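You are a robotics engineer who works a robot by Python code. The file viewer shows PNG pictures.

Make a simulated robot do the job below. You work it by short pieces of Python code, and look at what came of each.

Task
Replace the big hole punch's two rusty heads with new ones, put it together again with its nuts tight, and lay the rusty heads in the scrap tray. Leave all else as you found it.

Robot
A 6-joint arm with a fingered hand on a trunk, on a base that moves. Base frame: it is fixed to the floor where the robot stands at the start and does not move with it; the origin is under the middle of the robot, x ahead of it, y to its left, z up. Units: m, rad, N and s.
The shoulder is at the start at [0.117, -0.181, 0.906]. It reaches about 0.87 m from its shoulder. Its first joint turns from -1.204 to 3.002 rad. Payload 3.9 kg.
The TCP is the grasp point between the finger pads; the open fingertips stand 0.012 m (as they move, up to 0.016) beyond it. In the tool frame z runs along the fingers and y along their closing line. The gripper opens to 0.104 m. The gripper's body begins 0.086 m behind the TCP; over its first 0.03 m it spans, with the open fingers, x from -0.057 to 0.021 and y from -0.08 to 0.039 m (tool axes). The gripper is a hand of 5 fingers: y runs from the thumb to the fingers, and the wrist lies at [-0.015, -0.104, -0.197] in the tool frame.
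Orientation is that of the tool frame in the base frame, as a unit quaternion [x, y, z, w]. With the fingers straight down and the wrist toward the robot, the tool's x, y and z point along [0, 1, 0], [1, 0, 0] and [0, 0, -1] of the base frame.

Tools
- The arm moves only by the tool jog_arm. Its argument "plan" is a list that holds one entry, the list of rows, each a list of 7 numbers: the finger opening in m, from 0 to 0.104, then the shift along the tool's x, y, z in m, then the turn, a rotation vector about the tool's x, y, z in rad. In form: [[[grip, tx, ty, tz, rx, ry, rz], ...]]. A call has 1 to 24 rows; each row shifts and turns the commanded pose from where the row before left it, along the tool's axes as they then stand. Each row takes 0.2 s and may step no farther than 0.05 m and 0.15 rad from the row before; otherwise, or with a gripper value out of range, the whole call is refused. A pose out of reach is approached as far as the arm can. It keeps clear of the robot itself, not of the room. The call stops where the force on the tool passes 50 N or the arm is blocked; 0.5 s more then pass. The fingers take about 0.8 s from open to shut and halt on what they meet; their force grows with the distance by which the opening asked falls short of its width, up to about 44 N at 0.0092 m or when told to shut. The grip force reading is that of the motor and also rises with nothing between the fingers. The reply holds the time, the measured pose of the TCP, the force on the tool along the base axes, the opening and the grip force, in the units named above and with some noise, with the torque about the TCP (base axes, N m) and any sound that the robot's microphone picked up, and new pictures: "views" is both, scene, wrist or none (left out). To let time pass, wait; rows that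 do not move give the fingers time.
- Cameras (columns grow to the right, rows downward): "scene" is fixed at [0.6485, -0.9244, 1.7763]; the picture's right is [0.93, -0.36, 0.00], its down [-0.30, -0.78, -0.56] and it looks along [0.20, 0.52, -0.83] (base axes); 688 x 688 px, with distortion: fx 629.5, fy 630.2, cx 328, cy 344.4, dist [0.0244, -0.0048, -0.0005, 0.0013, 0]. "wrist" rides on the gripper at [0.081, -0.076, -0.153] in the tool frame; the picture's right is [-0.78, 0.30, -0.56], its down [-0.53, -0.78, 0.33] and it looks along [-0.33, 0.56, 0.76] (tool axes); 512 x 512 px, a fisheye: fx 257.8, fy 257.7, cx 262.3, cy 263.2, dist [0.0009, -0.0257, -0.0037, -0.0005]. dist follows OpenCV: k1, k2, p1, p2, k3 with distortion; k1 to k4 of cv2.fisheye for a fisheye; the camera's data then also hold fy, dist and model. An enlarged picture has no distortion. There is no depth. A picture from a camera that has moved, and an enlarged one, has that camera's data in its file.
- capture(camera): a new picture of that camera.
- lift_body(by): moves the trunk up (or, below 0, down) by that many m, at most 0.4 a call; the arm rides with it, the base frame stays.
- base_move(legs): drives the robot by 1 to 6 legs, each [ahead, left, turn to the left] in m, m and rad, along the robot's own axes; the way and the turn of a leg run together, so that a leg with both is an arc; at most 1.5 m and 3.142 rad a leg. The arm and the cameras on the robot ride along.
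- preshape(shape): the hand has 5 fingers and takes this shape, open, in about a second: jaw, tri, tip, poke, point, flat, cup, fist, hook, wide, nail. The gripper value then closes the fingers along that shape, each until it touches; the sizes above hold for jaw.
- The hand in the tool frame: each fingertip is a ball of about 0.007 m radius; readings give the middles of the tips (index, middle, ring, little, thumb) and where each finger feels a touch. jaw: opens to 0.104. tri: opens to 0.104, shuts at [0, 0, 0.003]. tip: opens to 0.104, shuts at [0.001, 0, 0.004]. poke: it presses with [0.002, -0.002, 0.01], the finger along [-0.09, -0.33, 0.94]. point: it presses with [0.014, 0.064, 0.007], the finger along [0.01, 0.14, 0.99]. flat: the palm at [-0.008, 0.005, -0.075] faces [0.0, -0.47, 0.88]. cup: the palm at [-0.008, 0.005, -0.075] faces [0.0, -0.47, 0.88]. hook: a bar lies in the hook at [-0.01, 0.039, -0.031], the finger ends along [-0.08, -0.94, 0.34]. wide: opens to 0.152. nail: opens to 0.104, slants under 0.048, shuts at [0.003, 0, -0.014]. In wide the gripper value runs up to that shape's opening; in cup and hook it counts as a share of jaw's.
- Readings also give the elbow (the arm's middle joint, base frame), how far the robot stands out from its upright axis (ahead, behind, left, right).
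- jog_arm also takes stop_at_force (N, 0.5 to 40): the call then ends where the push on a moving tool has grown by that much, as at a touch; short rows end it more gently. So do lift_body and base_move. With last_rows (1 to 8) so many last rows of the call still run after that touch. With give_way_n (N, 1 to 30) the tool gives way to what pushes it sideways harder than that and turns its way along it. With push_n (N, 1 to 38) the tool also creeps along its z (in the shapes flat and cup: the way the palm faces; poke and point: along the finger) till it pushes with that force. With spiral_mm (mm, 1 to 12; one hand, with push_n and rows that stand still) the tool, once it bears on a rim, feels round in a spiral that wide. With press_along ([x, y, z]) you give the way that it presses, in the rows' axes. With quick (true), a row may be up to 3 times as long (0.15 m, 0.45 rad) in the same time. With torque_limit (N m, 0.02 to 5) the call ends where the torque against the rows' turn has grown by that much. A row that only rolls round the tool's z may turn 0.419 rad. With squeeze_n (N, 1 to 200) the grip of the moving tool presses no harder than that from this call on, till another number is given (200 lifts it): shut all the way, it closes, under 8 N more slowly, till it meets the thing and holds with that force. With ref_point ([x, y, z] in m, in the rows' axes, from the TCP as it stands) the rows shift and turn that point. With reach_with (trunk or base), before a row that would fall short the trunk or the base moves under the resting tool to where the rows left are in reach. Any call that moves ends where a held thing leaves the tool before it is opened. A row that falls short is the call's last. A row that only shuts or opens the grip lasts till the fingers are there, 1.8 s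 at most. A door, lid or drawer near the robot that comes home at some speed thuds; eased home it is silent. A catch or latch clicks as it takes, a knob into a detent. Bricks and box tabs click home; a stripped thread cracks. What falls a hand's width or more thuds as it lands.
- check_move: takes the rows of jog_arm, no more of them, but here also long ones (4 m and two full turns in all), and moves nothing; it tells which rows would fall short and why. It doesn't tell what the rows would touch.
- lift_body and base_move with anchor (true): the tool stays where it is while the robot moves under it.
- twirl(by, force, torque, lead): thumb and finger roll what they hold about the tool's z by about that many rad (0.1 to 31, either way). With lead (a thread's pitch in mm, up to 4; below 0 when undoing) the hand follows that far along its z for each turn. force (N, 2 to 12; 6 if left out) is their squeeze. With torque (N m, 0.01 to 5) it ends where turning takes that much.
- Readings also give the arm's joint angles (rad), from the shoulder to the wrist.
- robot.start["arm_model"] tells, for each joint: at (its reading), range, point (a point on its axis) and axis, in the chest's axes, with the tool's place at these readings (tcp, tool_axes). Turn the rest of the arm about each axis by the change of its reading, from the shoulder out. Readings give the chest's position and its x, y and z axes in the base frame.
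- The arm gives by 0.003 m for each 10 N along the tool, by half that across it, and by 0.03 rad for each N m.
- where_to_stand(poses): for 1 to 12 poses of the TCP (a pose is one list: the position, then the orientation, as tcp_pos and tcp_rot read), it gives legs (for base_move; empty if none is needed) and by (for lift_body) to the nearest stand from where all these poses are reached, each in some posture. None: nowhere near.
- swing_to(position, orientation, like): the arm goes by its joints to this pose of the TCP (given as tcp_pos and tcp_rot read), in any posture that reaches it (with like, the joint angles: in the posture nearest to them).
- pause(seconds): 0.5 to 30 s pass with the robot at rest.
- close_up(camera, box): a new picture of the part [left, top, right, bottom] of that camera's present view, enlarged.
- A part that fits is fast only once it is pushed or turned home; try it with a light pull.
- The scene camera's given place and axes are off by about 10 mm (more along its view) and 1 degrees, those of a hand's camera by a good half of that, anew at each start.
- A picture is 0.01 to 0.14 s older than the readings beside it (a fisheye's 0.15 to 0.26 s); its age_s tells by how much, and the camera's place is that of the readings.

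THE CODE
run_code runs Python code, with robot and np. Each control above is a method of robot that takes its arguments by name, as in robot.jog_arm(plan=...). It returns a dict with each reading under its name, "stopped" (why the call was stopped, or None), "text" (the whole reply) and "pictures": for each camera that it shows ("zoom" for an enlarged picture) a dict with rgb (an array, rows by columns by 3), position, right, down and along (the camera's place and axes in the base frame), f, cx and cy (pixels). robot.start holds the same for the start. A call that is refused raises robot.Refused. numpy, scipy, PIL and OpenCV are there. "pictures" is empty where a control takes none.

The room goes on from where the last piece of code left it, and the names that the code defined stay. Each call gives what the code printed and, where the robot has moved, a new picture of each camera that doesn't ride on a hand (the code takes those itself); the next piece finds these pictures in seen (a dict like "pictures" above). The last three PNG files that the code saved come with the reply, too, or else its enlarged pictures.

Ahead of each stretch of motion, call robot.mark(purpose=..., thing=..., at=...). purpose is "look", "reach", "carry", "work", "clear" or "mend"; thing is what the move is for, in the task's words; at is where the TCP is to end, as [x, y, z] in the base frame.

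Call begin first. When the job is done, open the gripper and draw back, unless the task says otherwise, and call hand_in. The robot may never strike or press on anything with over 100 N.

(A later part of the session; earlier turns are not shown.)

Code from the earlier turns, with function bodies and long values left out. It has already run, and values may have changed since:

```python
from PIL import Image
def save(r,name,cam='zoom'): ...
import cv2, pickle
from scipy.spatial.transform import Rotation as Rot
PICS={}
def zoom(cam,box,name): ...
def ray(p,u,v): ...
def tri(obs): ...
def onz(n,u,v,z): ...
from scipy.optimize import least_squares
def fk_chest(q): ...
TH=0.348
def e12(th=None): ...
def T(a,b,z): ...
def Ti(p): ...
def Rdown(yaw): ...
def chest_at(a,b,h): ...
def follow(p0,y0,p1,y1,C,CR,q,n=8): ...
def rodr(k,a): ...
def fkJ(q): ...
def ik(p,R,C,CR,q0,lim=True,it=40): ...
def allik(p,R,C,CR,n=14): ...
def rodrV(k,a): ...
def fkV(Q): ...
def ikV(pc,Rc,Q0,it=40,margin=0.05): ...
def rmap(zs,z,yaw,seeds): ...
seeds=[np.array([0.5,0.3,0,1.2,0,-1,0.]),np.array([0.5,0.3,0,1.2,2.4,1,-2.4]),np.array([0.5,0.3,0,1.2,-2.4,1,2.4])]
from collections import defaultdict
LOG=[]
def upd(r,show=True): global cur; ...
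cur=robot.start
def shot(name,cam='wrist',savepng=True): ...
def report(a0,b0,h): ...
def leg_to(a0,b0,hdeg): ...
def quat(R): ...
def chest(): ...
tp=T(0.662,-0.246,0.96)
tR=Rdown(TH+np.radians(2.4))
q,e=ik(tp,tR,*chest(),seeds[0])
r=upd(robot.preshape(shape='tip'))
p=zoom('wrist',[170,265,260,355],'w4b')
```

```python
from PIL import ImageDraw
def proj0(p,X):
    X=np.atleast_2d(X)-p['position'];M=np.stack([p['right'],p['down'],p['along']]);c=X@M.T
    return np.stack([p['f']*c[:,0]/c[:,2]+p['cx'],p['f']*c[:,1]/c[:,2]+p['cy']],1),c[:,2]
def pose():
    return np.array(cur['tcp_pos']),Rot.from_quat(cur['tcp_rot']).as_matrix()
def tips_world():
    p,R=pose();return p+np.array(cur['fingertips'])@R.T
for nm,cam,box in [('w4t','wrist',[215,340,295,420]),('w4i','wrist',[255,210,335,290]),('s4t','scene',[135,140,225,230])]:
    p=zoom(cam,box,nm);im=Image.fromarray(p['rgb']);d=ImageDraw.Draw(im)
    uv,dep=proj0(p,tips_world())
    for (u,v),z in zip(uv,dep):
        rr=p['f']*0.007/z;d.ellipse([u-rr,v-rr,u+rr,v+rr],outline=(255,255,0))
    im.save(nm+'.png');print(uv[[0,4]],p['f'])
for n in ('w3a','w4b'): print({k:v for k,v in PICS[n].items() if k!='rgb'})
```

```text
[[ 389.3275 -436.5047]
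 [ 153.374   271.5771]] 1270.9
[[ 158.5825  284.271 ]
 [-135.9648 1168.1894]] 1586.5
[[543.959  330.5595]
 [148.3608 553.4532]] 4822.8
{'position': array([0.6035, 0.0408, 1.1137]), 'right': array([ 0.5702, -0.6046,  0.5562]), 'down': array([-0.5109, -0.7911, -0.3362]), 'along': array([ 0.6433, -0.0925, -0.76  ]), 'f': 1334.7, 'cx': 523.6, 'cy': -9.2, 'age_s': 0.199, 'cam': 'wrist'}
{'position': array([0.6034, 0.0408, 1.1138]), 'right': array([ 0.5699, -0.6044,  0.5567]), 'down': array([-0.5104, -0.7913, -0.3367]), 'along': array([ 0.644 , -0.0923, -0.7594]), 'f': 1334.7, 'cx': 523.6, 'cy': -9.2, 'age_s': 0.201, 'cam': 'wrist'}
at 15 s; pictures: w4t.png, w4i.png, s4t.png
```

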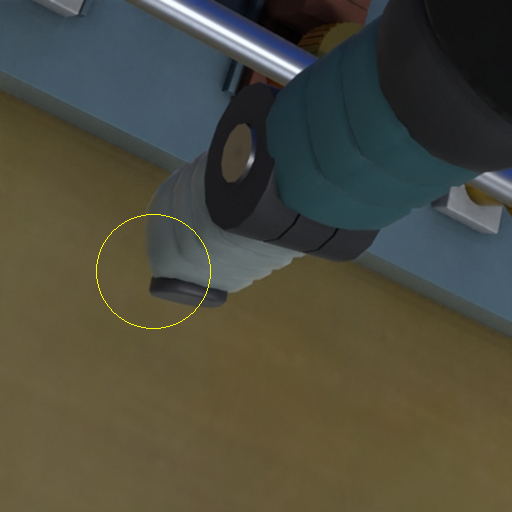

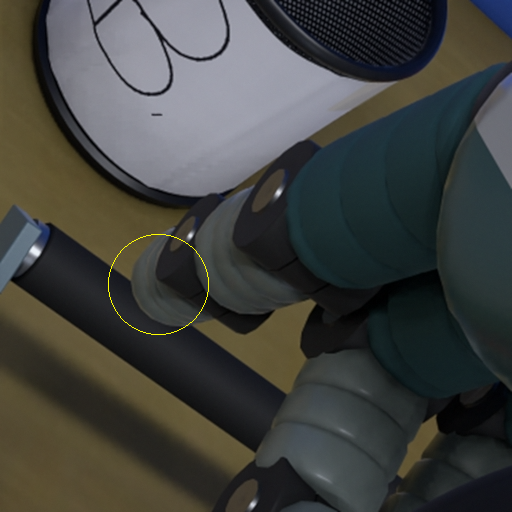

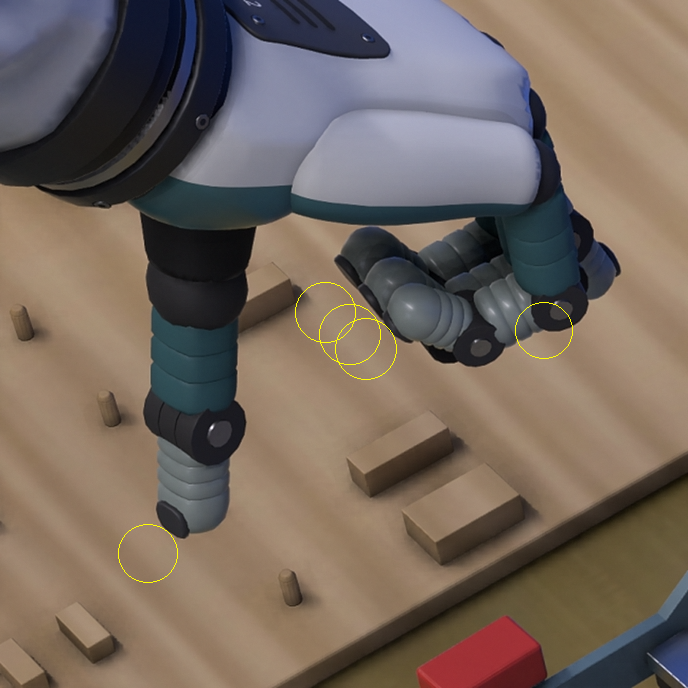

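```python
def crop(name,cx,cy,half=64,scale=4,circles=(),pts=(),gain=1.0,step=16):
    a=PICS[name]['rgb'];x0,y0=int(cx-half),int(cy-half)
    im=Image.fromarray(np.clip(a.astype(float)*gain,0,255).astype(np.uint8)).crop((x0,y0,x0+2*half,y0+2*half)).resize((2*half*scale,)*2,Image.BICUBIC);d=ImageDraw.Draw(im)
    S=lambda u,v:((u-x0+.5)*scale,(v-y0+.5)*scale)
    for u in range((x0//step+1)*step,x0+2*half,step):
        X=S(u,0)[0];d.line([X,0,X,6],fill=(255,255,255));d.text((X-8,8),str(u),fill=(255,255,255))
    for v in range((y0//step+1)*step,y0+2*half,step):
        Y=S(0,v)[1];d.line([0,Y,6,Y],fill=(255,255,255));d.text((8,Y-5),str(v),fill=(255,255,255))
    for u,v,r in circles:
        X,Y=S(u,v);d.ellipse([X-r*scale,Y-r*scale,X+r*scale,Y+r*scale],outline=(255,255,0))
    for u,v in pts:
        X,Y=S(u,v);d.line([X-5,Y,X+5,Y],fill=(0,255,0));d.line([X,Y-5,X,Y+5],fill=(0,255,0))
    return im
def sheet(ims,fn,cols=None):
    cols=cols or len(ims);w=max(i.width for i in ims);h=max(i.height for i in ims);rows=(len(ims)+cols-1)//cols
    S=Image.new('RGB',(w*cols,h*rows))
    for k,i in enumerate(ims):S.paste(i,((k%cols)*w,(k//cols)*h))
    S.save(fn)
sheet([crop('w4t',205,245,80,3,[(203,240,57)],gain=1.6),crop('w4i',180,280,80,3,[(181,278,49)],gain=1.6),crop('s4t',198,503,48,5,[(198,503,30)],gain=1.3),crop('s4t',587,269,48,5,[(587,269,29)],gain=1.3)],'a.png',2)
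```

```text
at 15 s; pictures: a.png
```

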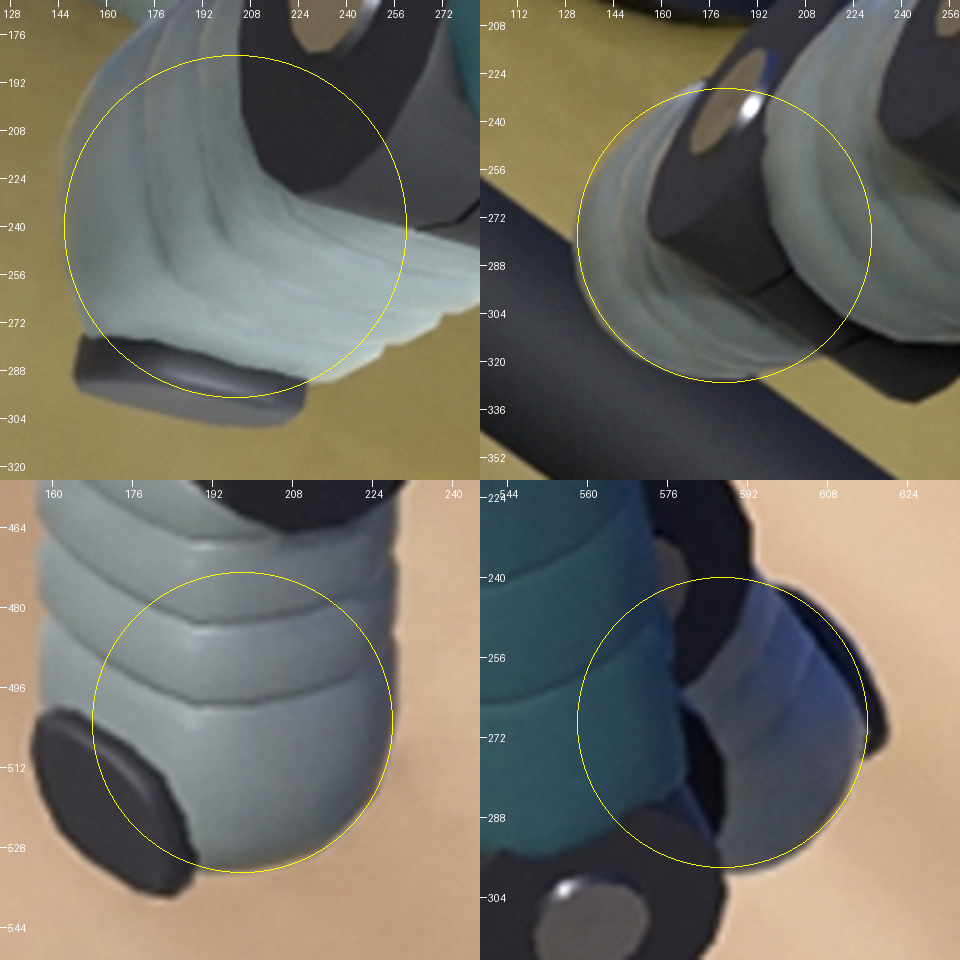

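```python
from scipy.sparse import lil_matrix
OBS=defaultdict(list);KNOWN=[]
def ob(k,*l):
    for o in l:
        OBS[k]=[x for x in OBS[k] if x[0]!=o[0]]+[o]
def gkey(p): return (p['cam'],)+tuple(np.r_[p['position'],p['right'],p['down']].round(5))
CAL={'wrist':np.zeros(6),'scene':np.zeros(6)};GC={};XP={}
def campose(p,cal=None,g=None):
    cal=CAL[p['cam']] if cal is None else cal
    if '_M' not in p: p['_M']=Rot.from_matrix(np.stack([p['right'],p['down'],p['along']],1)).as_matrix()
    M=p['_M'];o=p['position']+M@cal[3:];M=M@cv2.Rodrigues(cal[:3])[0]
    if g is None: g=GC.get(gkey(p))
    if g is not None: o=o+g[3:];M=cv2.Rodrigues(g[:3])[0]@M
    return o,M
def proj(p,X,cal=None,g=None,oM=None):
    if isinstance(p,str):p=PICS[p]
    o,M=campose(p,cal,g) if oM is None else oM;c=(np.atleast_2d(X)-o)@M
    return np.stack([p['f']*c[:,0]/c[:,2]+p['cx'],p['f']*c[:,1]/c[:,2]+p['cy']],1)
def ray(p,u,v):
    if isinstance(p,str):p=PICS[p]
    o,M=campose(p);d=M@np.array([(u-p['cx'])/p['f'],(v-p['cy'])/p['f'],1]);return o,d/np.linalg.norm(d)
SIG_R,SIG_T=0.0008,0.0003
def ba(verbose=True,extra=None):
    keys=[k for k in OBS if len(OBS[k])>=2]
    gs=sorted({gkey(PICS[o[0]]) for k in keys for o in OBS[k] if PICS[o[0]]['cam']=='wrist'}|{gkey(PICS[o[0]]) for o in KNOWN if PICS[o[0]]['cam']=='wrist'})
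    gi={g:i for i,g in enumerate(gs)};n0=12+6*len(gs)
    x0=np.r_[CAL['wrist'],CAL['scene'],np.concatenate([GC.get(g,np.zeros(6)) for g in gs]),np.concatenate([tri(OBS[k])[0] for k in keys])]
    byp=defaultdict(list)
    for j,k in enumerate(keys):
        for o in OBS[k]: byp[o[0]].append((j,o[1],o[2],o[3] if len(o)>3 else 1.5,k))
    def f(x,lab=None):
        X=x[n0:].reshape(-1,3);out=[x[:3]/0.01,x[3:6]/0.005,x[6:9]/0.017,x[9:12]/0.012,(x[12:n0].reshape(-1,6)/np.r_[[SIG_R]*3,[SIG_T]*3]).ravel()]
        for n,l in byp.items():
            p=PICS[n];w=p['cam']=='wrist';g=x[12+6*gi[gkey(p)]:][:6] if w else np.zeros(6)
            uv=proj(p,X[[a[0] for a in l]],x[:6] if w else x[6:12],g);e=uv-np.array([a[1:3] for a in l])
            out.append((e/np.array([a[3] for a in l])[:,None]).ravel())
            if lab is not None: lab+=[(n,a[4],ee) for a,ee in zip(l,e)]
        for n,u,v,s,Xk in KNOWN:
            p=PICS[n];w=p['cam']=='wrist';e=proj(p,Xk,x[:6] if w else x[6:12],np.zeros(6))[0]-[u,v];out.append(e/s)
            if lab is not None: lab.append((n,'known',e))
        if extra is not None: out.append(extra(dict(zip(keys,X))))
        return np.concatenate(out)
    s=least_squares(f,x0,loss='soft_l1',f_scale=1.5,x_scale=1e-3)
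    x=s.x;CAL['wrist']=x[:6].copy();CAL['scene']=x[6:12].copy()
    for g in gs:GC[g]=x[12+6*gi[g]:][:6].copy()
    cov=np.linalg.inv(s.jac.T@s.jac);sd=np.sqrt(np.diag(cov))
    for j,k in enumerate(keys):XP[k]=x[n0+3*j:][:3].copy()
    if verbose:
        print('wrist',CAL['wrist'],sd[:6]);print('scene',CAL['scene'],sd[6:12],'cost',s.cost,len(s.fun)-len(x))
        lab=[];f(x,lab);print([(n,k,e.round(1).tolist()) for n,k,e in lab if np.abs(e).max()>2.5])
        for j,k in enumerate(keys):
            if verbose is True or k in verbose: print(k,Ti(XP[k]),(sd[n0+3*j:][:3]*1000).round(1))
def tri(obs):
    A=np.zeros((3,3));b=np.zeros(3);rs=[]
    for o_ in obs:
        o,d=ray(PICS[o_[0]],o_[1],o_[2]);M=np.eye(3)-np.outer(d,d);A+=M;b+=M@o;rs.append((o,M))
    X=np.linalg.solve(A,b)
    return X,[round(float(np.linalg.norm(M@(X-o))),4) for o,M in rs]
tw=tips_world()
KNOWN+=[('w4t',203,238,6,tw[4]),('w4i',181,278,5,tw[0]),('s4t',196,502,3,tw[4]),('s4t',587,270,3,tw[0])]
ob('peg8',('w3c',395.5,222),('w2b',343,306),('s0b',438.5,481.5),('s4t',288,574),('w0b',365.5,381.5))
ob('peg7',('w3c',316,176),('w2b',291.5,269),('s0b',396.5,440.5),('s4t',106.5,395),('w0b',324.5,362))
ob('peg6',('w3c',227,126.5),('w2b',237,231),('s0b',357,400.5),('s4t',20,309),('w0b',279.5,339.5))
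ob('peg5',('w3c',128,69),('w2b',182,192),('s0b',318,362),('w0b',228.5,314))
ob('peg4',('w2b',116,147),('s0b',275,320),('w0b',159.5,281))
ob('peg3',('w2b',56,104),('s0b',237,284),('w0b',88.5,247))
ob('rAn',('w3c',248,305),('w2b',241,373),('s0b',317,520))
ob('rAf',('w3c',283,271),('w2b',264,347),('s0b',347,504))
ob('rBn',('w3c',105,237),('w2b',164,322),('s0b',264,465))
ob('rBf',('w3c',149,205),('w2b',189,296),('s0b',293,449))
ob('hole4',('w0b',179,242),('w1b',247,414),('w2b',178.5,87),('s0b',337,264))
ob('hole3',('w0b',111,206),('w1b',219,405),('w2b',121.5,45),('s0b',299,228))
ob('board_nr',('w3c',312,390),('w2b',273,439),('s0b',331,590),('w0b',367,433))
ob('nut1',('w4b',333,334),('w3a',333,330),('w2a',194,198),('s0a',141,249))
ob('nut2',('w2a',267,249),('s0a',234,333))
ob('nut3',('s0a',331,420),('w3b',90,152))
ob('nut4',('w2a',412,343),('w3b',227,228),('s0a',436,514))
ob('capL',('w4b',263,298,3),('w2a',160,193),('s0a',69,177),('s4a',361,580,2),('w1a',106,251),('w0a',135,221))
ob('capR',('w2a',459,385),('w3b',362,304,2),('s0a',453,524),('w1a',421,345),('w0a',405,371))
ob('bnl',('w0a',99,320),('w1a',81,320),('s0a',67,318))
ob('bnr',('w0a',358,432),('w1a',385,395),('s0a',444,674))
ba()
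```

```text
wrist [ 0.0082  0.0053  0.0061 -0.0057  0.0017 -0.0129] [0.0016 0.0016 0.0018 0.0006 0.0009 0.0015]
scene [-0.0131 -0.0099  0.0004 -0.0014 -0.0038  0.0085] [0.0042 0.005  0.0038 0.0049 0.0044 0.0065] cost 316.9442789337152 99
[('w3c', 'peg7', [-15.5, -1.3]), ('w3c', 'peg6', [-18.1, -2.5]), ('w2b', 'peg7', [2.1, 21.1]), ('w2b', 'peg6', [3.2, 19.9]), ('s0b', 'peg7', [-37.0, -39.0]), ('s0b', 'peg6', [-28.7, -26.6]), ('s4t', 'peg7', [6.4, 2.8]), ('s4t', 'peg6', [23.7, 27.6]), ('w0b', 'peg7', [-0.0, -25.7]), ('w0b', 'peg6', [-0.2, -20.4]), ('w2a', 'nut1', [-3.3, -1.1]), ('w2a', 'capL', [2.6, -1.6]), ('w0a', 'capR', [-0.4, -3.1]), ('w4t', 'known', [1.2, -16.3]), ('w4i', 'known', [1.0, 10.3]), ('s4t', 'known', [-4.4, -3.0])]
peg8 [ 0.6799 -0.0967  0.7681] [1.1 1.2 1.7]
peg7 [ 0.6595 -0.06    0.8225] [1.5 1.8 2.5]
peg6 [ 0.662  -0.0135  0.8113] [ 6.2  9.8 20.5]
peg5 [0.6789 0.05   0.7677] [1.2 1.6 2.3]
peg4 [0.6783 0.1052 0.767 ] [1.3 1.7 2.4]
peg3 [0.6779 0.1549 0.7663] [1.3 1.7 2.5]
rAn [ 0.6043 -0.0722  0.7654] [1.1 1.2 2.3]
rAf [ 0.6264 -0.072   0.7647] [1.1 1.3 2.3]
rBn [ 0.6039 -0.0072  0.7654] [1.1 1.5 2.5]
rBf [ 0.6255 -0.0069  0.7652] [1.1 1.5 2.5]
hole4 [0.7332 0.1059 0.7851] [1.4 1.7 2.4]
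hole3 [0.7328 0.1552 0.7851] [1.4 1.8 2.4]
board_nr [ 0.5821 -0.1225  0.7587] [1.1 1.1 2.2]
nut1 [ 0.6841 -0.2728  0.8158] [1.1 0.9 1.4]
nut2 [ 0.6866 -0.3519  0.8158] [1.3 1.4 1.9]
nut3 [ 0.6897 -0.4313  0.8179] [1.4 1.2 1.5]
nut4 [ 0.6927 -0.5115  0.8182] [1.5 1.3 1.6]
capL [ 0.6681 -0.2406  0.8551] [0.9 0.9 1.2]
capR [ 0.679  -0.5449  0.8572] [1.5 1.3 1.6]
bnl [ 0.6488 -0.2349  0.7535] [1.4 1.5 2.1]
bnr [ 0.6614 -0.5515  0.7524] [2.  1.7 2.7]
at 15 s; pictures: none, as the robot has not moved
```

```python
OBS['peg7']=[o for o in OBS['peg7'] if o[0]!='s4t']
ob('peg6',('s4t',106.5,395));ob('peg5',('s4t',20,309))
CAL={'wrist':np.zeros(6),'scene':np.zeros(6)};GC={}
ba()
```

```text
wrist [ 0.0089  0.0039  0.0063 -0.0054  0.0021 -0.0108] [0.0016 0.0016 0.0018 0.0006 0.0008 0.0014]
scene [-0.0131 -0.0057 -0.0018 -0.0049 -0.0035  0.0037] [0.004  0.0047 0.0037 0.0046 0.0044 0.0062] cost 26.82482525803029 99
[('w2a', 'nut1', [-2.9, -0.5]), ('w2a', 'capL', [2.8, -0.9]), ('w0a', 'capR', [-0.7, -3.5]), ('w4t', 'known', [-0.5, -10.5]), ('w4i', 'known', [2.4, 8.0]), ('s4t', 'known', [-3.3, -3.9]), ('s4t', 'known', [1.8, 3.1])]
peg8 [ 0.6805 -0.0971  0.7674] [1.  1.2 1.6]
peg7 [ 0.6803 -0.0482  0.7668] [1.1 1.3 2.1]
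peg6 [0.6798 0.0006 0.7671] [1.1 1.3 1.9]
peg5 [0.6796 0.0494 0.7671] [1.1 1.4 2.1]
peg4 [0.6789 0.1051 0.7659] [1.3 1.7 2.4]
peg3 [0.6786 0.1548 0.7652] [1.3 1.7 2.4]
rAn [ 0.6051 -0.0727  0.7643] [1.  1.2 2.2]
rAf [ 0.6271 -0.0724  0.7637] [1.1 1.2 2.2]
rBn [ 0.6047 -0.0077  0.7641] [1.  1.4 2.4]
rBf [ 0.6262 -0.0074  0.7641] [1.1 1.4 2.4]
hole4 [0.7338 0.1057 0.7842] [1.3 1.6 2.4]
hole3 [0.7334 0.1551 0.7841] [1.3 1.7 2.4]
board_nr [ 0.5829 -0.1229  0.7576] [1.1 1.1 2.2]
nut1 [ 0.6847 -0.273   0.8152] [1.  0.8 1.4]
nut2 [ 0.6876 -0.3516  0.8145] [1.3 1.4 1.9]
nut3 [ 0.6906 -0.4313  0.8166] [1.3 1.1 1.5]
nut4 [ 0.6938 -0.5114  0.8166] [1.4 1.3 1.6]
capL [ 0.6685 -0.2408  0.8546] [0.9 0.9 1.2]
capR [ 0.68   -0.5448  0.8556] [1.4 1.2 1.6]
bnl [ 0.6495 -0.2351  0.7524] [1.3 1.4 2.1]
bnr [ 0.6626 -0.5518  0.7503] [1.9 1.6 2.7]
at 15 s; pictures: none, as the robot has not moved
```

```python
from scipy.spatial.transform import Slerp
GRIP=[0.104]
def rows_for(wps,vmax=0.04,acc=0.012,rad=0.025,vend=None):
    """wps: (pos,R or None,grip or None); smooth path from the measured pose"""
    p0,R0=pose();P=[p0];Rs=[R0];G=[GRIP[0]]
    for w in wps:
        P.append(np.array(w[0],float));Rs.append(Rs[-1] if len(w)<2 or w[1] is None else w[1]);G.append(G[-1] if len(w)<3 or w[2] is None else w[2])
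    P=np.array(P);n=len(P)-1
    rv=[np.zeros(3)]
    for i in range(n): rv.append(rv[-1]+Rot.from_matrix(Rs[i+1]@Rs[i].T).as_rotvec())
    K=np.c_[P,np.array(rv)*0.3,np.arange(n+1)]
    pts=[K[0]]
    for i in range(1,n):
        l0=np.linalg.norm((K[i]-K[i-1])[:6]);l1=np.linalg.norm((K[i+1]-K[i])[:6]);r=min(rad,0.5*l0,0.5*l1)
        A=K[i]+(K[i-1]-K[i])*r/max(l0,1e-9);B=K[i]+(K[i+1]-K[i])*r/max(l1,1e-9)
        pts+=list(np.linspace(pts[-1],A,12)[1:])+[(1-t)**2*A+2*t*(1-t)*K[i]+t*t*B for t in np.linspace(0,1,12)[1:]]
    pts+=list(np.linspace(pts[-1],K[-1],12)[1:]);pts=np.array(pts);dd=np.diff(pts,axis=0)
    s=np.r_[0,np.cumsum(np.maximum(np.maximum(np.linalg.norm(dd[:,:3],axis=1),np.linalg.norm(dd[:,3:6],axis=1)),1e-9))];L=s[-1]
    ve=acc if vend is None else vend
    for N in range(1,200):
        v=np.minimum(vmax,np.minimum(acc*np.arange(1,N+1),ve+acc*np.arange(N-1,-1,-1)))
        if v.sum()>=L:break
    ss=np.cumsum(v)/v.sum()*L;sl=Slerp(np.arange(n+1),Rot.from_matrix(np.array(Rs)))
    rows=[];pp,RR=p0,R0
    for x in ss:
        k=np.array([np.interp(x,s,pts[:,j]) for j in range(7)]);t=min(max(k[6],0),n);Rn=sl(t).as_matrix()
        rows.append([float(np.interp(t,np.arange(n+1),G))]+[float(a) for a in RR.T@(k[:3]-pp)]+[float(a) for a in Rot.from_matrix(RR.T@Rn).as_rotvec()]);pp,RR=k[:3],Rn
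    return rows
def jog(rows,show=True,**kw):
    r=upd(robot.jog_arm(plan=[rows],**kw),show);GRIP[0]=rows[-1][0];return r
def move(wps,hold=0,vmax=0.04,acc=0.012,rad=0.025,vend=None,show=True,**kw):
    rows=rows_for(wps,vmax,acc,rad,vend);rows+=[[rows[-1][0],0,0,0,0,0,0]]*hold
    while rows:
        r=jog(rows[:24],show,**kw);rows=rows[24:]
        if r['stopped']:break
    return r
def check(wps,**k):
    rows=rows_for(wps,**k);print(len(rows),robot.check_move(plan=[rows[:24]])['text'])
PY=np.arctan2(*(XP['nut1']-XP['nut4'])[[1,0]])-np.pi/2;print(np.degrees(PY-TH))
RP=Rdown(PY)
tgt=XP['capL']+[0,0,0.035]
check([(tgt,RP,0.048)])
r=move([(tgt,RP,0.048)],hold=2,vmax=0.025);print(r['fingertips'])
def zoomat(X,name,half=45,cam='wrist'):
    if cam=='wrist':
        p=robot.capture(camera='wrist')['pictures']['wrist'];p['cam']='wrist';o,M=campose(p);c=(np.array(X)-o)@M
        K=np.array([[p['f'],0,p['cx']],[0,p['fy'],p['cy']],[0,0,1]])
        u,v=cv2.fisheye.projectPoints(c.reshape(1,1,3),np.zeros(3),np.zeros(3),K,np.array(p['dist'],float))[0].ravel();W=512
    else:
        p=PICS['s0'];p['cam']='scene';u,v=proj(p,X)[0];W=688
    u=np.clip(u,half,W-half);v=np.clip(v,half,W-half)
    p=zoom(cam,[round(u-half),round(v-half),round(u-half)+2*half,round(v-half)+2*half],name);p['tcp'],p['R']=pose();p['tips']=tips_world();return p
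p=zoomat(XP['capL']+[0,0,0.015],'w5a',60)
p=zoomat(XP['capL']+[0,0,0.015],'s5a',50,'scene')
p=zoomat((XP['peg8']+XP['rAn'])/2,'w5c',50)
```

```text
2.1877343169007553
4 every row is in reach
fingertips at the last pose, as now bent (base frame): [[0.764, 0.023, 0.887], [0.711, -0.008, 0.936], [0.713, -0.025, 0.942], [0.715, -0.037, 0.946], [0.655, -0.021, 0.888]]
t 16.9 stopped None | tcp [0.7101 0.0019 0.8893] tab [ 0.6682 -0.2404  0.8893] yaw 1.7 z [-0.006  0.002 -1.   ] | F [-0.2, -0.3, -0.3] T [-0.01, -0.01, 0.02] | grip 0.0456 0.1 | q [-0.281, 0.578, 0.0, 2.04, 0.291, -1.098, 0.443]
   > mean force: [-0.03, -0.24, -0.12]
   > joints allow a turn about the tool's z of: [1.92, -2.094]
[[0.0004, 0.0294, 0.0038], [-0.0086, -0.0038, -0.0462], [-0.0249, -0.0076, -0.0547], [-0.0357, -0.008, -0.0625], [-0.0003, -0.0309, 0.003]]
at 17 s; pictures: scene, w5a.png, s5a.png, w5c.png
```

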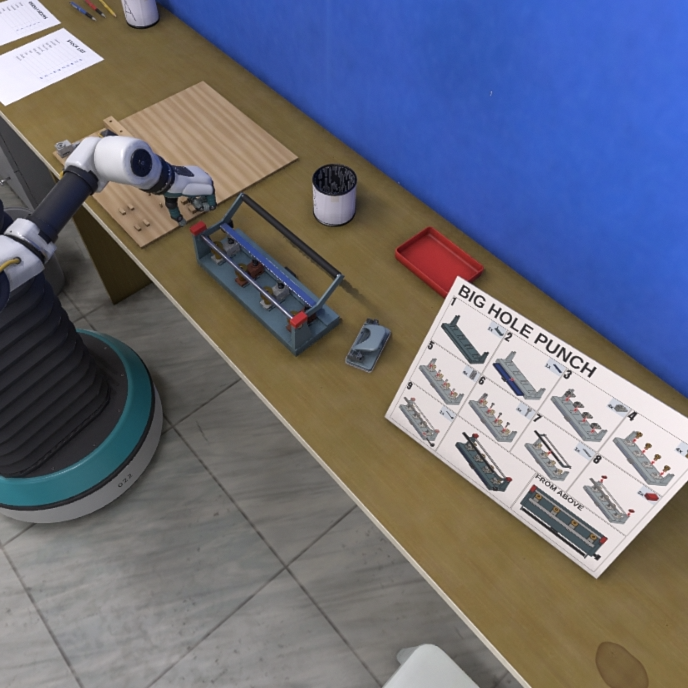

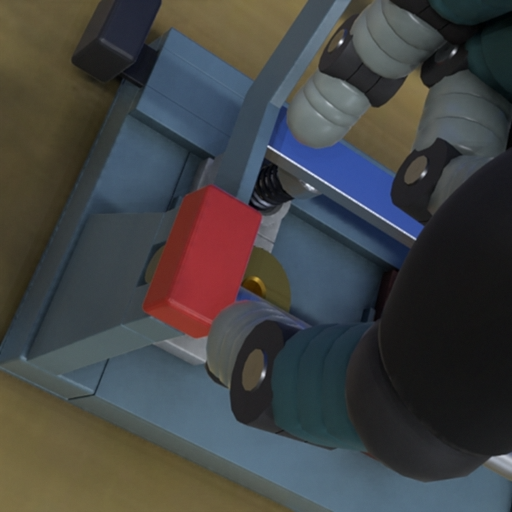

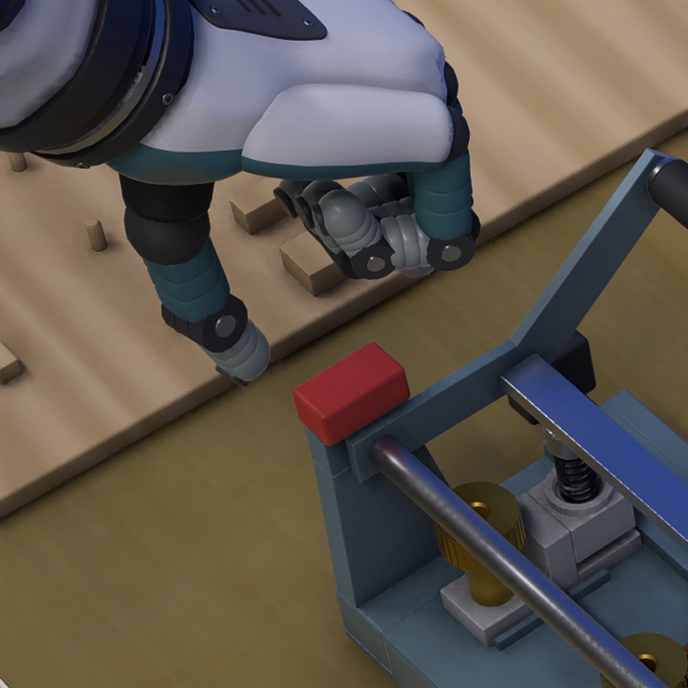

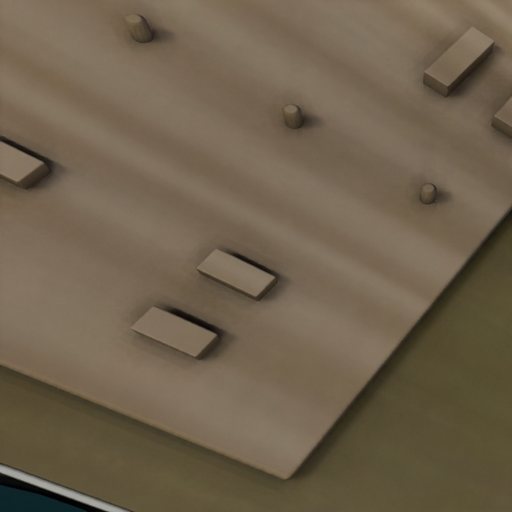

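```python
def boxl(c,size,yaw):
    Rz=Rot.from_euler('z',yaw).as_matrix();h=np.array(size)/2
    V=lambda a,b,z:np.array(c)+Rz@(h*[a,b,z])
    L=[np.array([V(-1,-1,z),V(1,-1,z),V(1,1,z),V(-1,1,z),V(-1,-1,z)]) for z in(1,-1)]
    return L+[np.array([V(a,b,-1),V(a,b,1)]) for a in(-1,1) for b in(-1,1)]
def circ(c,r,n=40):
    t=np.linspace(0,2*np.pi,n+1);return [np.array(c)+r*np.c_[np.cos(t),np.sin(t),0*t]]
def over(name,lines=(),center=None,half=None,scale=None,gain=1.0,balls=False,col=(0,255,0),size=512):
    p=PICS[name];W=p['rgb'].shape[0]
    if center is None: cx=cy=W//2;half=half or W//2
    elif len(center)==3: cx,cy=proj(p,center)[0]
    else: cx,cy=center
    scale=scale or max(1,round(size/(2*half)))
    im=crop(name,cx,cy,half,scale,gain=gain,step=max(16,16*round(half/80)));d=ImageDraw.Draw(im);x0,y0=int(cx-half),int(cy-half)
    for L in lines:
        uv=(proj(p,L)-[x0,y0]+.5)*scale;d.line([tuple(a) for a in uv],fill=col)
    if balls:
        for X in p['tips'][[0,4]]:
            o,M=campose(p);z=((X-o)@M)[2];u,v=(proj(p,X,g=np.zeros(6))[0]-[x0,y0]+.5)*scale;rr=p['f']*0.0073/z*scale;d.ellipse([u-rr,v-rr,u+rr,v+rr],outline=(255,255,0))
    return im
ob('peg8',('w5c',427.5,190));ob('peg7',('w5c',290.5,111));ob('peg6',('w5c',133,20));ob('rAn',('w5c',175,332));ob('rAf',('w5c',236.5,273.7));ob('board_nr',('w5c',288,477))
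ob('nut1',('w5a',256,285,2),('s5a',481,510,2));ob('nut2',('s5a',652,661,2))
ba(verbose=['capL','nut1','peg8'])
c=XP['capL']-[0,0,0.005];L=boxl(c,(0.028,0.016,0.010),PY)
sheet([over('w5a',L,balls=True,center=(256,240),half=170,scale=2),over('s5a',L,balls=True,center=(340,340),half=170,scale=2),over('w4b',L,center=c,half=113,scale=3),over('w2a',L,center=c,half=56,scale=6)],'a.png',2)
```

```text
wrist [ 0.0079  0.0035  0.0059 -0.0053  0.0018 -0.0108] [0.0015 0.0014 0.0017 0.0006 0.0008 0.0013]
scene [-0.015  -0.0071 -0.001  -0.0034 -0.0052  0.0028] [0.0039 0.0046 0.0036 0.0045 0.0042 0.006 ] cost 32.33239777563594 117
[('w2a', 'nut1', [-2.9, -1.0]), ('w2a', 'capL', [2.7, -1.2]), ('w0a', 'capR', [-0.4, -3.5]), ('w4t', 'known', [-0.9, -9.6]), ('w4i', 'known', [2.5, 8.7]), ('s4t', 'known', [-2.9, -3.7]), ('s4t', 'known', [1.8, 2.6])]
peg8 [ 0.6798 -0.0974  0.7674] [1.  1.  1.5]
nut1 [ 0.6845 -0.273   0.8148] [0.9 0.8 1.2]
capL [ 0.6682 -0.2408  0.8545] [0.8 0.9 1.2]
at 17 s; pictures: a.png
```

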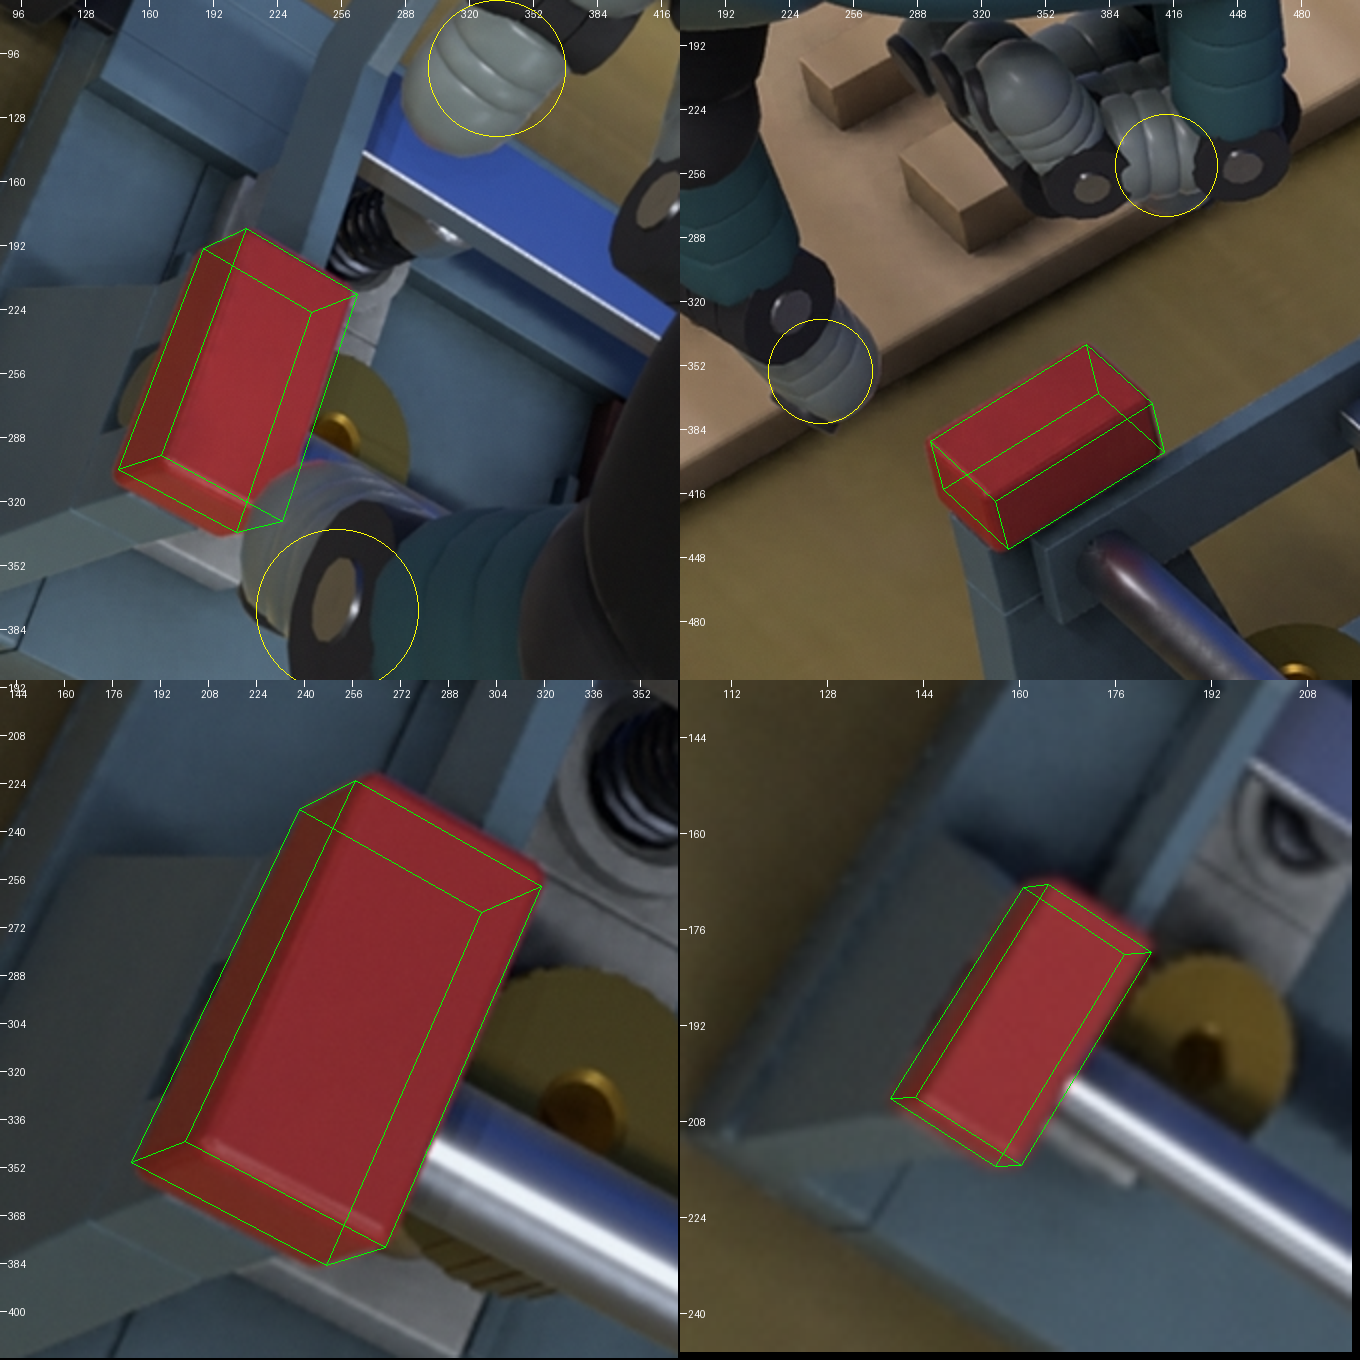

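```python
r=upd(robot.pause(seconds=0.5));print(r['fingertips'])
p=zoomat(XP['capL']+[0,0,0.015],'w6a',60)
p=zoomat(XP['capL']+[0,0,0.025],'s6a',40,'scene')
sheet([over('w6a',L,balls=True,center=(256,240),half=170,scale=2,gain=1.3),over('s6a',L,balls=True,center=(340,340),half=170,scale=2)],'a.png',2)
```

```text
t 17.4 stopped None | tcp [0.71   0.0018 0.8894] tab [ 0.6681 -0.2404  0.8894] yaw 1.8 z [-0.001 -0.002 -1.   ] | F [-0.4, 0.1, 0.2] T [-0.03, -0.03, 0.01] | grip 0.045 0.1 | q [-0.281, 0.578, 0.0, 2.04, 0.293, -1.098, 0.443]
   > mean force: [0.23, 0.09, 0.13]
[[0.0004, 0.0313, 0.0036], [-0.0086, -0.0038, -0.0462], [-0.0249, -0.0076, -0.0547], [-0.0356, -0.0075, -0.0608], [0.0001, -0.0322, 0.003]]
at 17 s; pictures: scene, w6a.png, s6a.png, a.png
```

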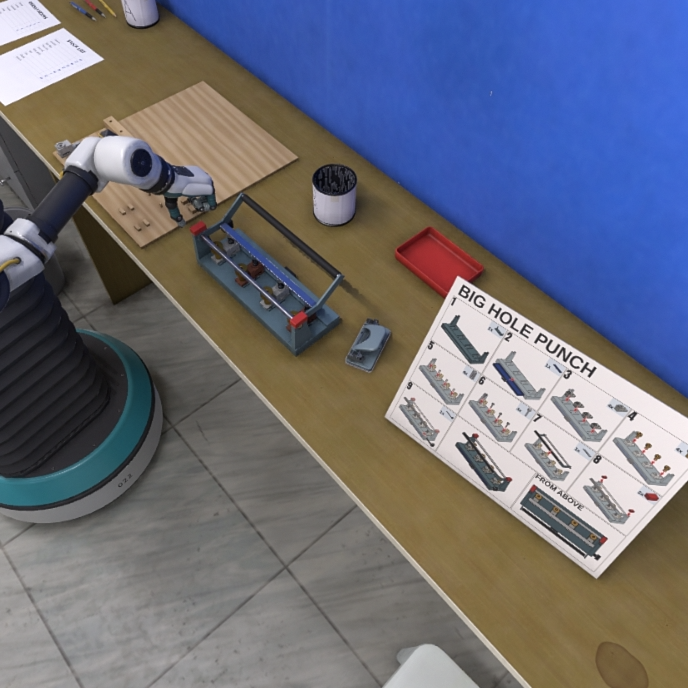

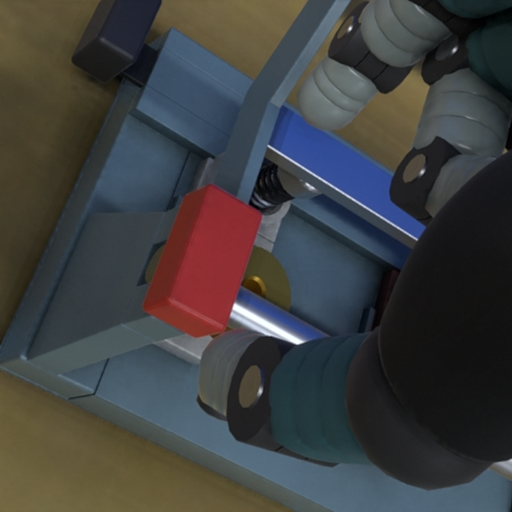

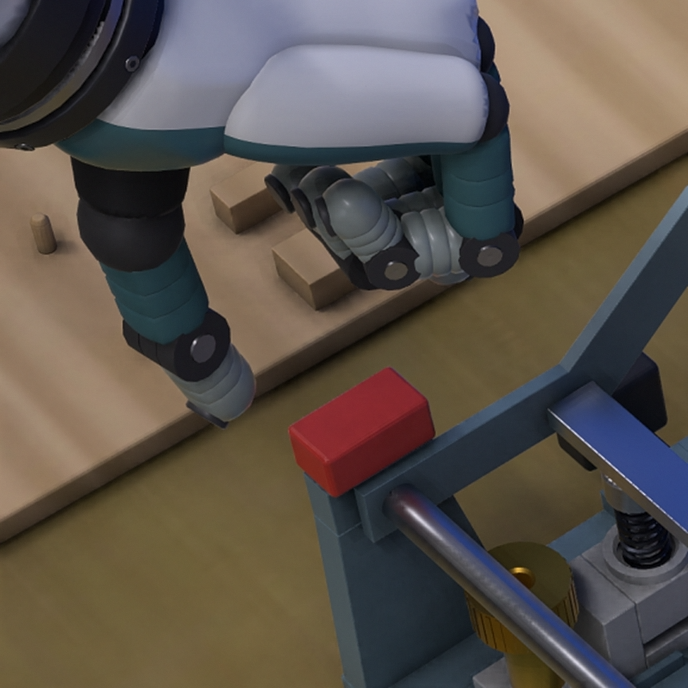

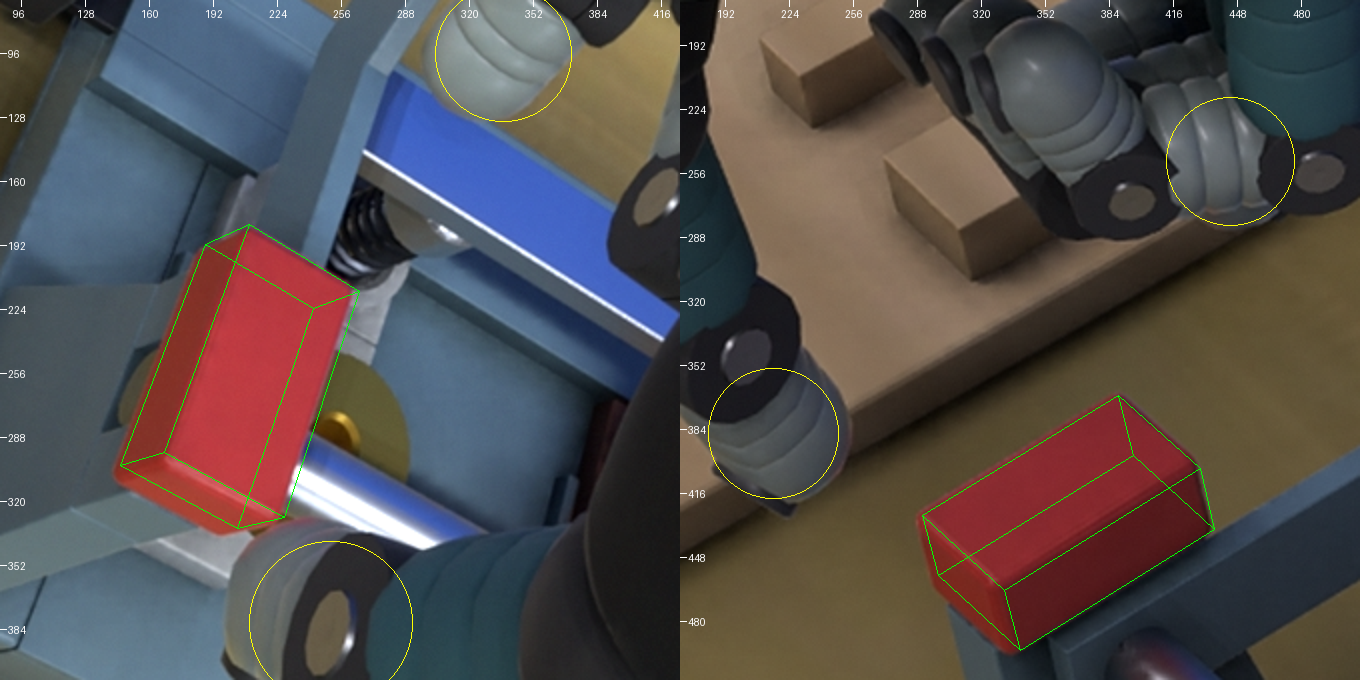

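```python
def fk_world(r):
    C=np.array(r['chest position']);CR=Rot.from_matrix(np.array(r['chest axes']).T).as_matrix();p,R,_,_=fkJ(np.array(r['joint angles']));return C+CR@p,CR@R
for r in [robot.start]+LOG:
    p,R=fk_world(r);Rm=Rot.from_quat(r['tcp_rot']).as_matrix()
    print(r['clock'],(np.array(r['tcp_pos'])-p)*1000,Rot.from_matrix(Rm@R.T).as_rotvec()*1000)
for n in ('w5a','w6a'):
    p=PICS[n];M=np.stack([p['right'],p['down'],p['along']],1);print(p['position'],p['along'],p['R'].T@(p['position']-p['tcp']),'\n',p['R'].T@M)
print(robot.capture(camera='wrist')['text'])
```

```text
0.0 [ 2.6483 -2.6198 -3.0756] [ 3.0689  1.6038 -0.8889]
5.4 [ 2.9745 -2.4072 -2.2795] [2.4471 0.1089 2.1519]
8.2 [ 4.0508 -0.9772 -0.7721] [1.8379 3.3006 0.9174]
14.3 [ 1.8485 -0.1641 -1.3735] [-0.0426  2.2469 -0.1309]
15.2 [ 1.6352  0.2158 -1.4077] [ 2.622   2.895  -0.0363]
16.9 [ 0.856 -0.284 -1.125] [ 5.6893  6.1193 -1.5112]
17.4 [ 1.1124 -0.6597 -0.8536] [ 0.9002 -0.2291  1.0654]
[0.6082 0.0504 1.0417] [ 0.6377 -0.1036 -0.7633] [ 0.0832 -0.0777 -0.1517] 
 [[-0.7741 -0.5377 -0.334 ]
 [ 0.297  -0.7744  0.5586]
 [-0.5591  0.3332  0.7592]]
[0.6081 0.0504 1.0417] [ 0.6377 -0.1036 -0.7633] [ 0.0827 -0.0769 -0.1523] 
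 [[-0.7776 -0.5341 -0.3318]
 [ 0.2969 -0.777   0.5551]
 [-0.5542  0.3331  0.7628]]
taken
at 17 s; pictures: none, as the robot has not moved
```

```python
pairs=[('w0',robot.start),('w1',LOG[0]),('w2',LOG[1]),('w3',LOG[2]),('w4',LOG[3]),('w5a',LOG[4]),('w6a',LOG[5])]
Ms=[]
for n,r in pairs:
    p=PICS[n];M=Rot.from_matrix(np.stack([p['right'],p['down'],p['along']],1)).as_matrix();R=Rot.from_quat(r['tcp_rot']).as_matrix()
    Ms.append(R.T@M);print(n,'tcp in cam',M.T@(np.array(r['tcp_pos'])-p['position']),Rot.from_matrix(R.T@M).as_rotvec(),R.T@(p['position']-np.array(r['tcp_pos'])))
```

```text
w0 tcp in cam [-0.0001  0.0333  0.1872] [-0.6736  0.6705  2.5073] [ 0.0803 -0.078  -0.1537]
w1 tcp in cam [0.0017 0.0342 0.1866] [-0.6744  0.6699  2.5069] [ 0.0821 -0.0774 -0.1525]
w2 tcp in cam [0.002  0.0344 0.1859] [-0.6748  0.6733  2.505 ] [ 0.0821 -0.0775 -0.1517]
w3 tcp in cam [0.0009 0.0353 0.1878] [-0.6732  0.6745  2.5067] [ 0.0822 -0.0775 -0.1541]
w4 tcp in cam [0.0009 0.0353 0.1878] [-0.6745  0.6729  2.5058] [ 0.0823 -0.0774 -0.1541]
w5a tcp in cam [0.0027 0.0351 0.1863] [-0.6757  0.6747  2.5026] [ 0.0832 -0.0777 -0.1517]
w6a tcp in cam [0.0028 0.0352 0.1863] [-0.6698  0.6715  2.5079] [ 0.0827 -0.0769 -0.1523]
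at 17 s; pictures: none, as the robot has not moved
```

```python
for n,r in pairs:
    p=PICS[n];M=Rot.from_matrix(np.stack([p['right'],p['down'],p['along']],1)).as_matrix();pf,Rf=fk_world(r)
    print(n,'fk tcp in cam',M.T@(pf-p['position']),Rot.from_matrix(Rf.T@M).as_rotvec(), 'world tcp-cam', np.array(r['tcp_pos'])-(p['position']+M@[0.0015,0.0347,0.1868]))
for n,r in pairs:
    g=GC.get(gkey(dict(PICS[n],cam='wrist')));print(n,g)
for sr,st_ in [(0.0001,0.00005),(0.0008,0.0003),(0.0001,0.0015),(0.003,0.0015)]:
    SIG_R,SIG_T=sr,st_;print(sr,st_);ba(verbose=['capL'])
```

```text
w0 fk tcp in cam [-0.0012  0.0329  0.1825] [-0.6698  0.6694  2.5099] world tcp-cam [ 0.0009  0.0018 -0.0007]
w1 fk tcp in cam [0.0002 0.0344 0.1824] [-0.6703  0.6711  2.5062] world tcp-cam [0.0003 0.0002 0.0005]
w2 fk tcp in cam [-0.0007  0.0349  0.1827] [-0.6698  0.6721  2.5061] world tcp-cam [-0.0001 -0.      0.0011]
w3 fk tcp in cam [0.0006 0.0357 0.1856] [-0.6716  0.672   2.5076] world tcp-cam [ 0.     -0.0003 -0.0013]
w4 fk tcp in cam [0.0009 0.0358 0.1857] [-0.6697  0.672   2.5079] world tcp-cam [-0.     -0.0002 -0.0013]
w5a fk tcp in cam [0.0026 0.035  0.1849] [-0.666   0.6725  2.5083] world tcp-cam [ 0.0001 -0.001   0.0009]
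w6a fk tcp in cam [0.0022 0.035  0.1848] [-0.6686  0.6726  2.5072] world tcp-cam [ 0.0001 -0.0011  0.001 ]
w0 [ 0.0006 -0.0002  0.0006  0.      0.0002  0.0001]
w1 [-0.0004 -0.0003 -0.0003  0.0001 -0.0001  0.    ]
w2 [-0.0002  0.0001  0.0001 -0.     -0.      0.0001]
w3 [-0.0005  0.0007 -0.     -0.0002 -0.0003 -0.0002]
w4 [ 0.0002  0.0002  0.     -0.0001  0.0001 -0.    ]
w5a [ 0.0003 -0.0005 -0.0003  0.0002  0.0001  0.0001]
w6a None
0.0001 5e-05
wrist [ 0.0084  0.0027  0.0049 -0.0053  0.0019 -0.0108] [0.0008 0.0008 0.0012 0.0006 0.0007 0.0013]
scene [-0.0161 -0.0078 -0.0021 -0.0022 -0.0069  0.0023] [0.0036 0.0044 0.0032 0.0042 0.0039 0.0061] cost 42.21573845459595 117
[('w3c', 'rAn', [-0.2, 2.9]), ('w3c', 'rAf', [-0.2, 2.9]), ('w2a', 'nut1', [-2.6, -1.0]), ('w2a', 'capL', [2.9, -1.1]), ('w1a', 'capL', [3.2, 0.1]), ('w1a', 'capR', [0.7, -2.7]), ('w0a', 'capR', [-0.5, -4.2]), ('w4t', 'known', [-0.8, -10.3]), ('w4i', 'known', [3.4, 8.6]), ('s4t', 'known', [-3.0, -3.3]), ('s4t', 'known', [1.9, 3.1])]
capL [ 0.6682 -0.2407  0.8543] [0.8 0.9 1.2]
0.0008 0.0003
wrist [ 0.0079  0.0035  0.0059 -0.0053  0.0018 -0.0108] [0.0015 0.0014 0.0017 0.0006 0.0008 0.0013]
scene [-0.015  -0.0071 -0.001  -0.0034 -0.0052  0.0028] [0.0039 0.0046 0.0036 0.0045 0.0042 0.006 ] cost 32.33239777563685 117
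[('w2a', 'nut1', [-2.9, -1.0]), ('w2a', 'capL', [2.7, -1.2]), ('w0a', 'capR', [-0.4, -3.5]), ('w4t', 'known', [-0.9, -9.6]), ('w4i', 'known', [2.5, 8.7]), ('s4t', 'known', [-2.9, -3.7]), ('s4t', 'known', [1.8, 2.6])]
capL [ 0.6682 -0.2408  0.8545] [0.8 0.9 1.2]
0.0001 0.0015
wrist [ 0.0062  0.0032  0.0078 -0.0051  0.0015 -0.0097] [0.0027 0.0025 0.003  0.0008 0.001  0.0015]
scene [-0.0149 -0.0055  0.0013 -0.006  -0.0045  0.0027] [0.0044 0.0051 0.0044 0.0052 0.0049 0.0063] cost 26.691745311215854 117
[('w0b', 'board_nr', [-1.9, 2.7]), ('w2a', 'nut1', [-3.4, -1.1]), ('w5a', 'nut1', [0.0, 3.4]), ('w0a', 'capR', [0.2, -3.0]), ('w4t', 'known', [-1.8, -6.1]), ('w4i', 'known', [1.7, 7.4]), ('s4t', 'known', [-2.4, -3.8])]
capL [ 0.6682 -0.2409  0.8545] [0.9 1.1 1.3]
0.003 0.0015
wrist [ 0.0052  0.002   0.0089 -0.0048  0.0013 -0.0096] [0.0036 0.0037 0.0041 0.001  0.0011 0.0016]
scene [-0.0141 -0.0061  0.0024 -0.0056 -0.0033  0.0031] [0.005  0.0056 0.0053 0.006  0.0059 0.0064] cost 25.407414340340864 117
[('w0b', 'board_nr', [-2.3, 2.6]), ('w2a', 'nut1', [-3.4, -0.9]), ('w0a', 'capR', [0.1, -2.6]), ('w4t', 'known', [-1.9, -5.4]), ('w4i', 'known', [1.6, 6.9]), ('s4t', 'known', [-2.3, -3.7])]
capL [ 0.6681 -0.2408  0.8546] [0.9 1.1 1.4]
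at 17 s; pictures: none, as the robot has not moved
```

```python
SIG_R,SIG_T=0.0005,0.001
MOUNT=Rot.from_matrix(np.array(Ms)).mean().as_matrix()
_pc={}
def pose():
    k=id(cur)
    if _pc.get('k')!=k:
        p=robot.capture(camera='wrist')['pictures']['wrist'];M=Rot.from_matrix(np.stack([p['right'],p['down'],p['along']],1)).as_matrix()
        _pc.update(k=k,R=M@MOUNT.T,cam=p['position'],M=M,keep=cur)
        Ms.append(Rot.from_quat(cur['tcp_rot']).as_matrix().T@M)
    return np.array(cur['tcp_pos']),_pc['R']
def st():
    p,R=pose();print('tab',Ti(p),'yaw %.2f'%np.degrees(np.arctan2(R[1,1],R[0,1])-TH),'z',R[:,2].round(4),'tcp in cam',_pc['M'].T@(p-_pc['cam']),'tips',np.array(cur['fingertips'])[[0,4]].tolist())
def grip(w,n=1,**kw): return jog([[w,0,0,0,0,0,0]]*n,**kw)
CAPL=XP['capL']+[0,0,-0.001]
r=move([(CAPL,RP,0.044)],vmax=0.015,acc=0.008,vend=0.004)
st()
p=zoomat(XP['capL'],'w7a',50)
r=grip(0.0,squeeze_n=20);st()
p=zoomat(XP['capL'],'w8a',50);p=zoomat(XP['capL'],'s8a',30,'scene')
```

```text
t 18.5 stopped None | tcp [0.7097 0.0019 0.8539] tab [ 0.6678 -0.2402  0.8539] yaw 2.4 z [ 0.002 -0.004 -1.   ] | F [-0.4, 0.0, -0.4] T [-0.02, 0.0, -0.02] | grip 0.0451 0.0 | q [-0.276, 0.504, 0.0, 1.941, 0.258, -1.009, 0.367]
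   > joints allow a turn about the tool's z of: [2.094, -2.094]
tab [ 0.6678 -0.2402  0.8539] yaw 2.37 z [ 0.0024 -0.0023 -1.    ] tcp in cam [0.0013 0.0347 0.1863] tips [[0.0, 0.029, 0.0039], [0.0003, -0.0296, 0.0033]]
t 20.6 stopped None | tcp [0.7095 0.0019 0.8536] tab [ 0.6676 -0.2402  0.8536] yaw 2.4 z [ 0.002 -0.004 -1.   ] | F [0.1, 0.5, 0.2] T [-0.02, 0.02, 0.03] | grip 0.024 19.8 | q [-0.276, 0.503, 0.0, 1.939, 0.258, -1.007, 0.367]
   > mean force: [0.04, 0.04, -0.07]
   > touch: [[-0.0001, 0.0152, 0.0043], -, -, -, [0.0003, -0.0149, 0.003]]
   > joints allow a turn about the tool's z of: [2.094, -2.094]
tab [ 0.6676 -0.2402  0.8536] yaw 2.37 z [ 0.0023 -0.0019 -1.    ] tcp in cam [0.0014 0.0347 0.1863] tips [[0.0004, 0.0187, 0.004], [0.0003, -0.0205, 0.0034]]
at 21 s; pictures: scene, w7a.png, w8a.png, s8a.png
```

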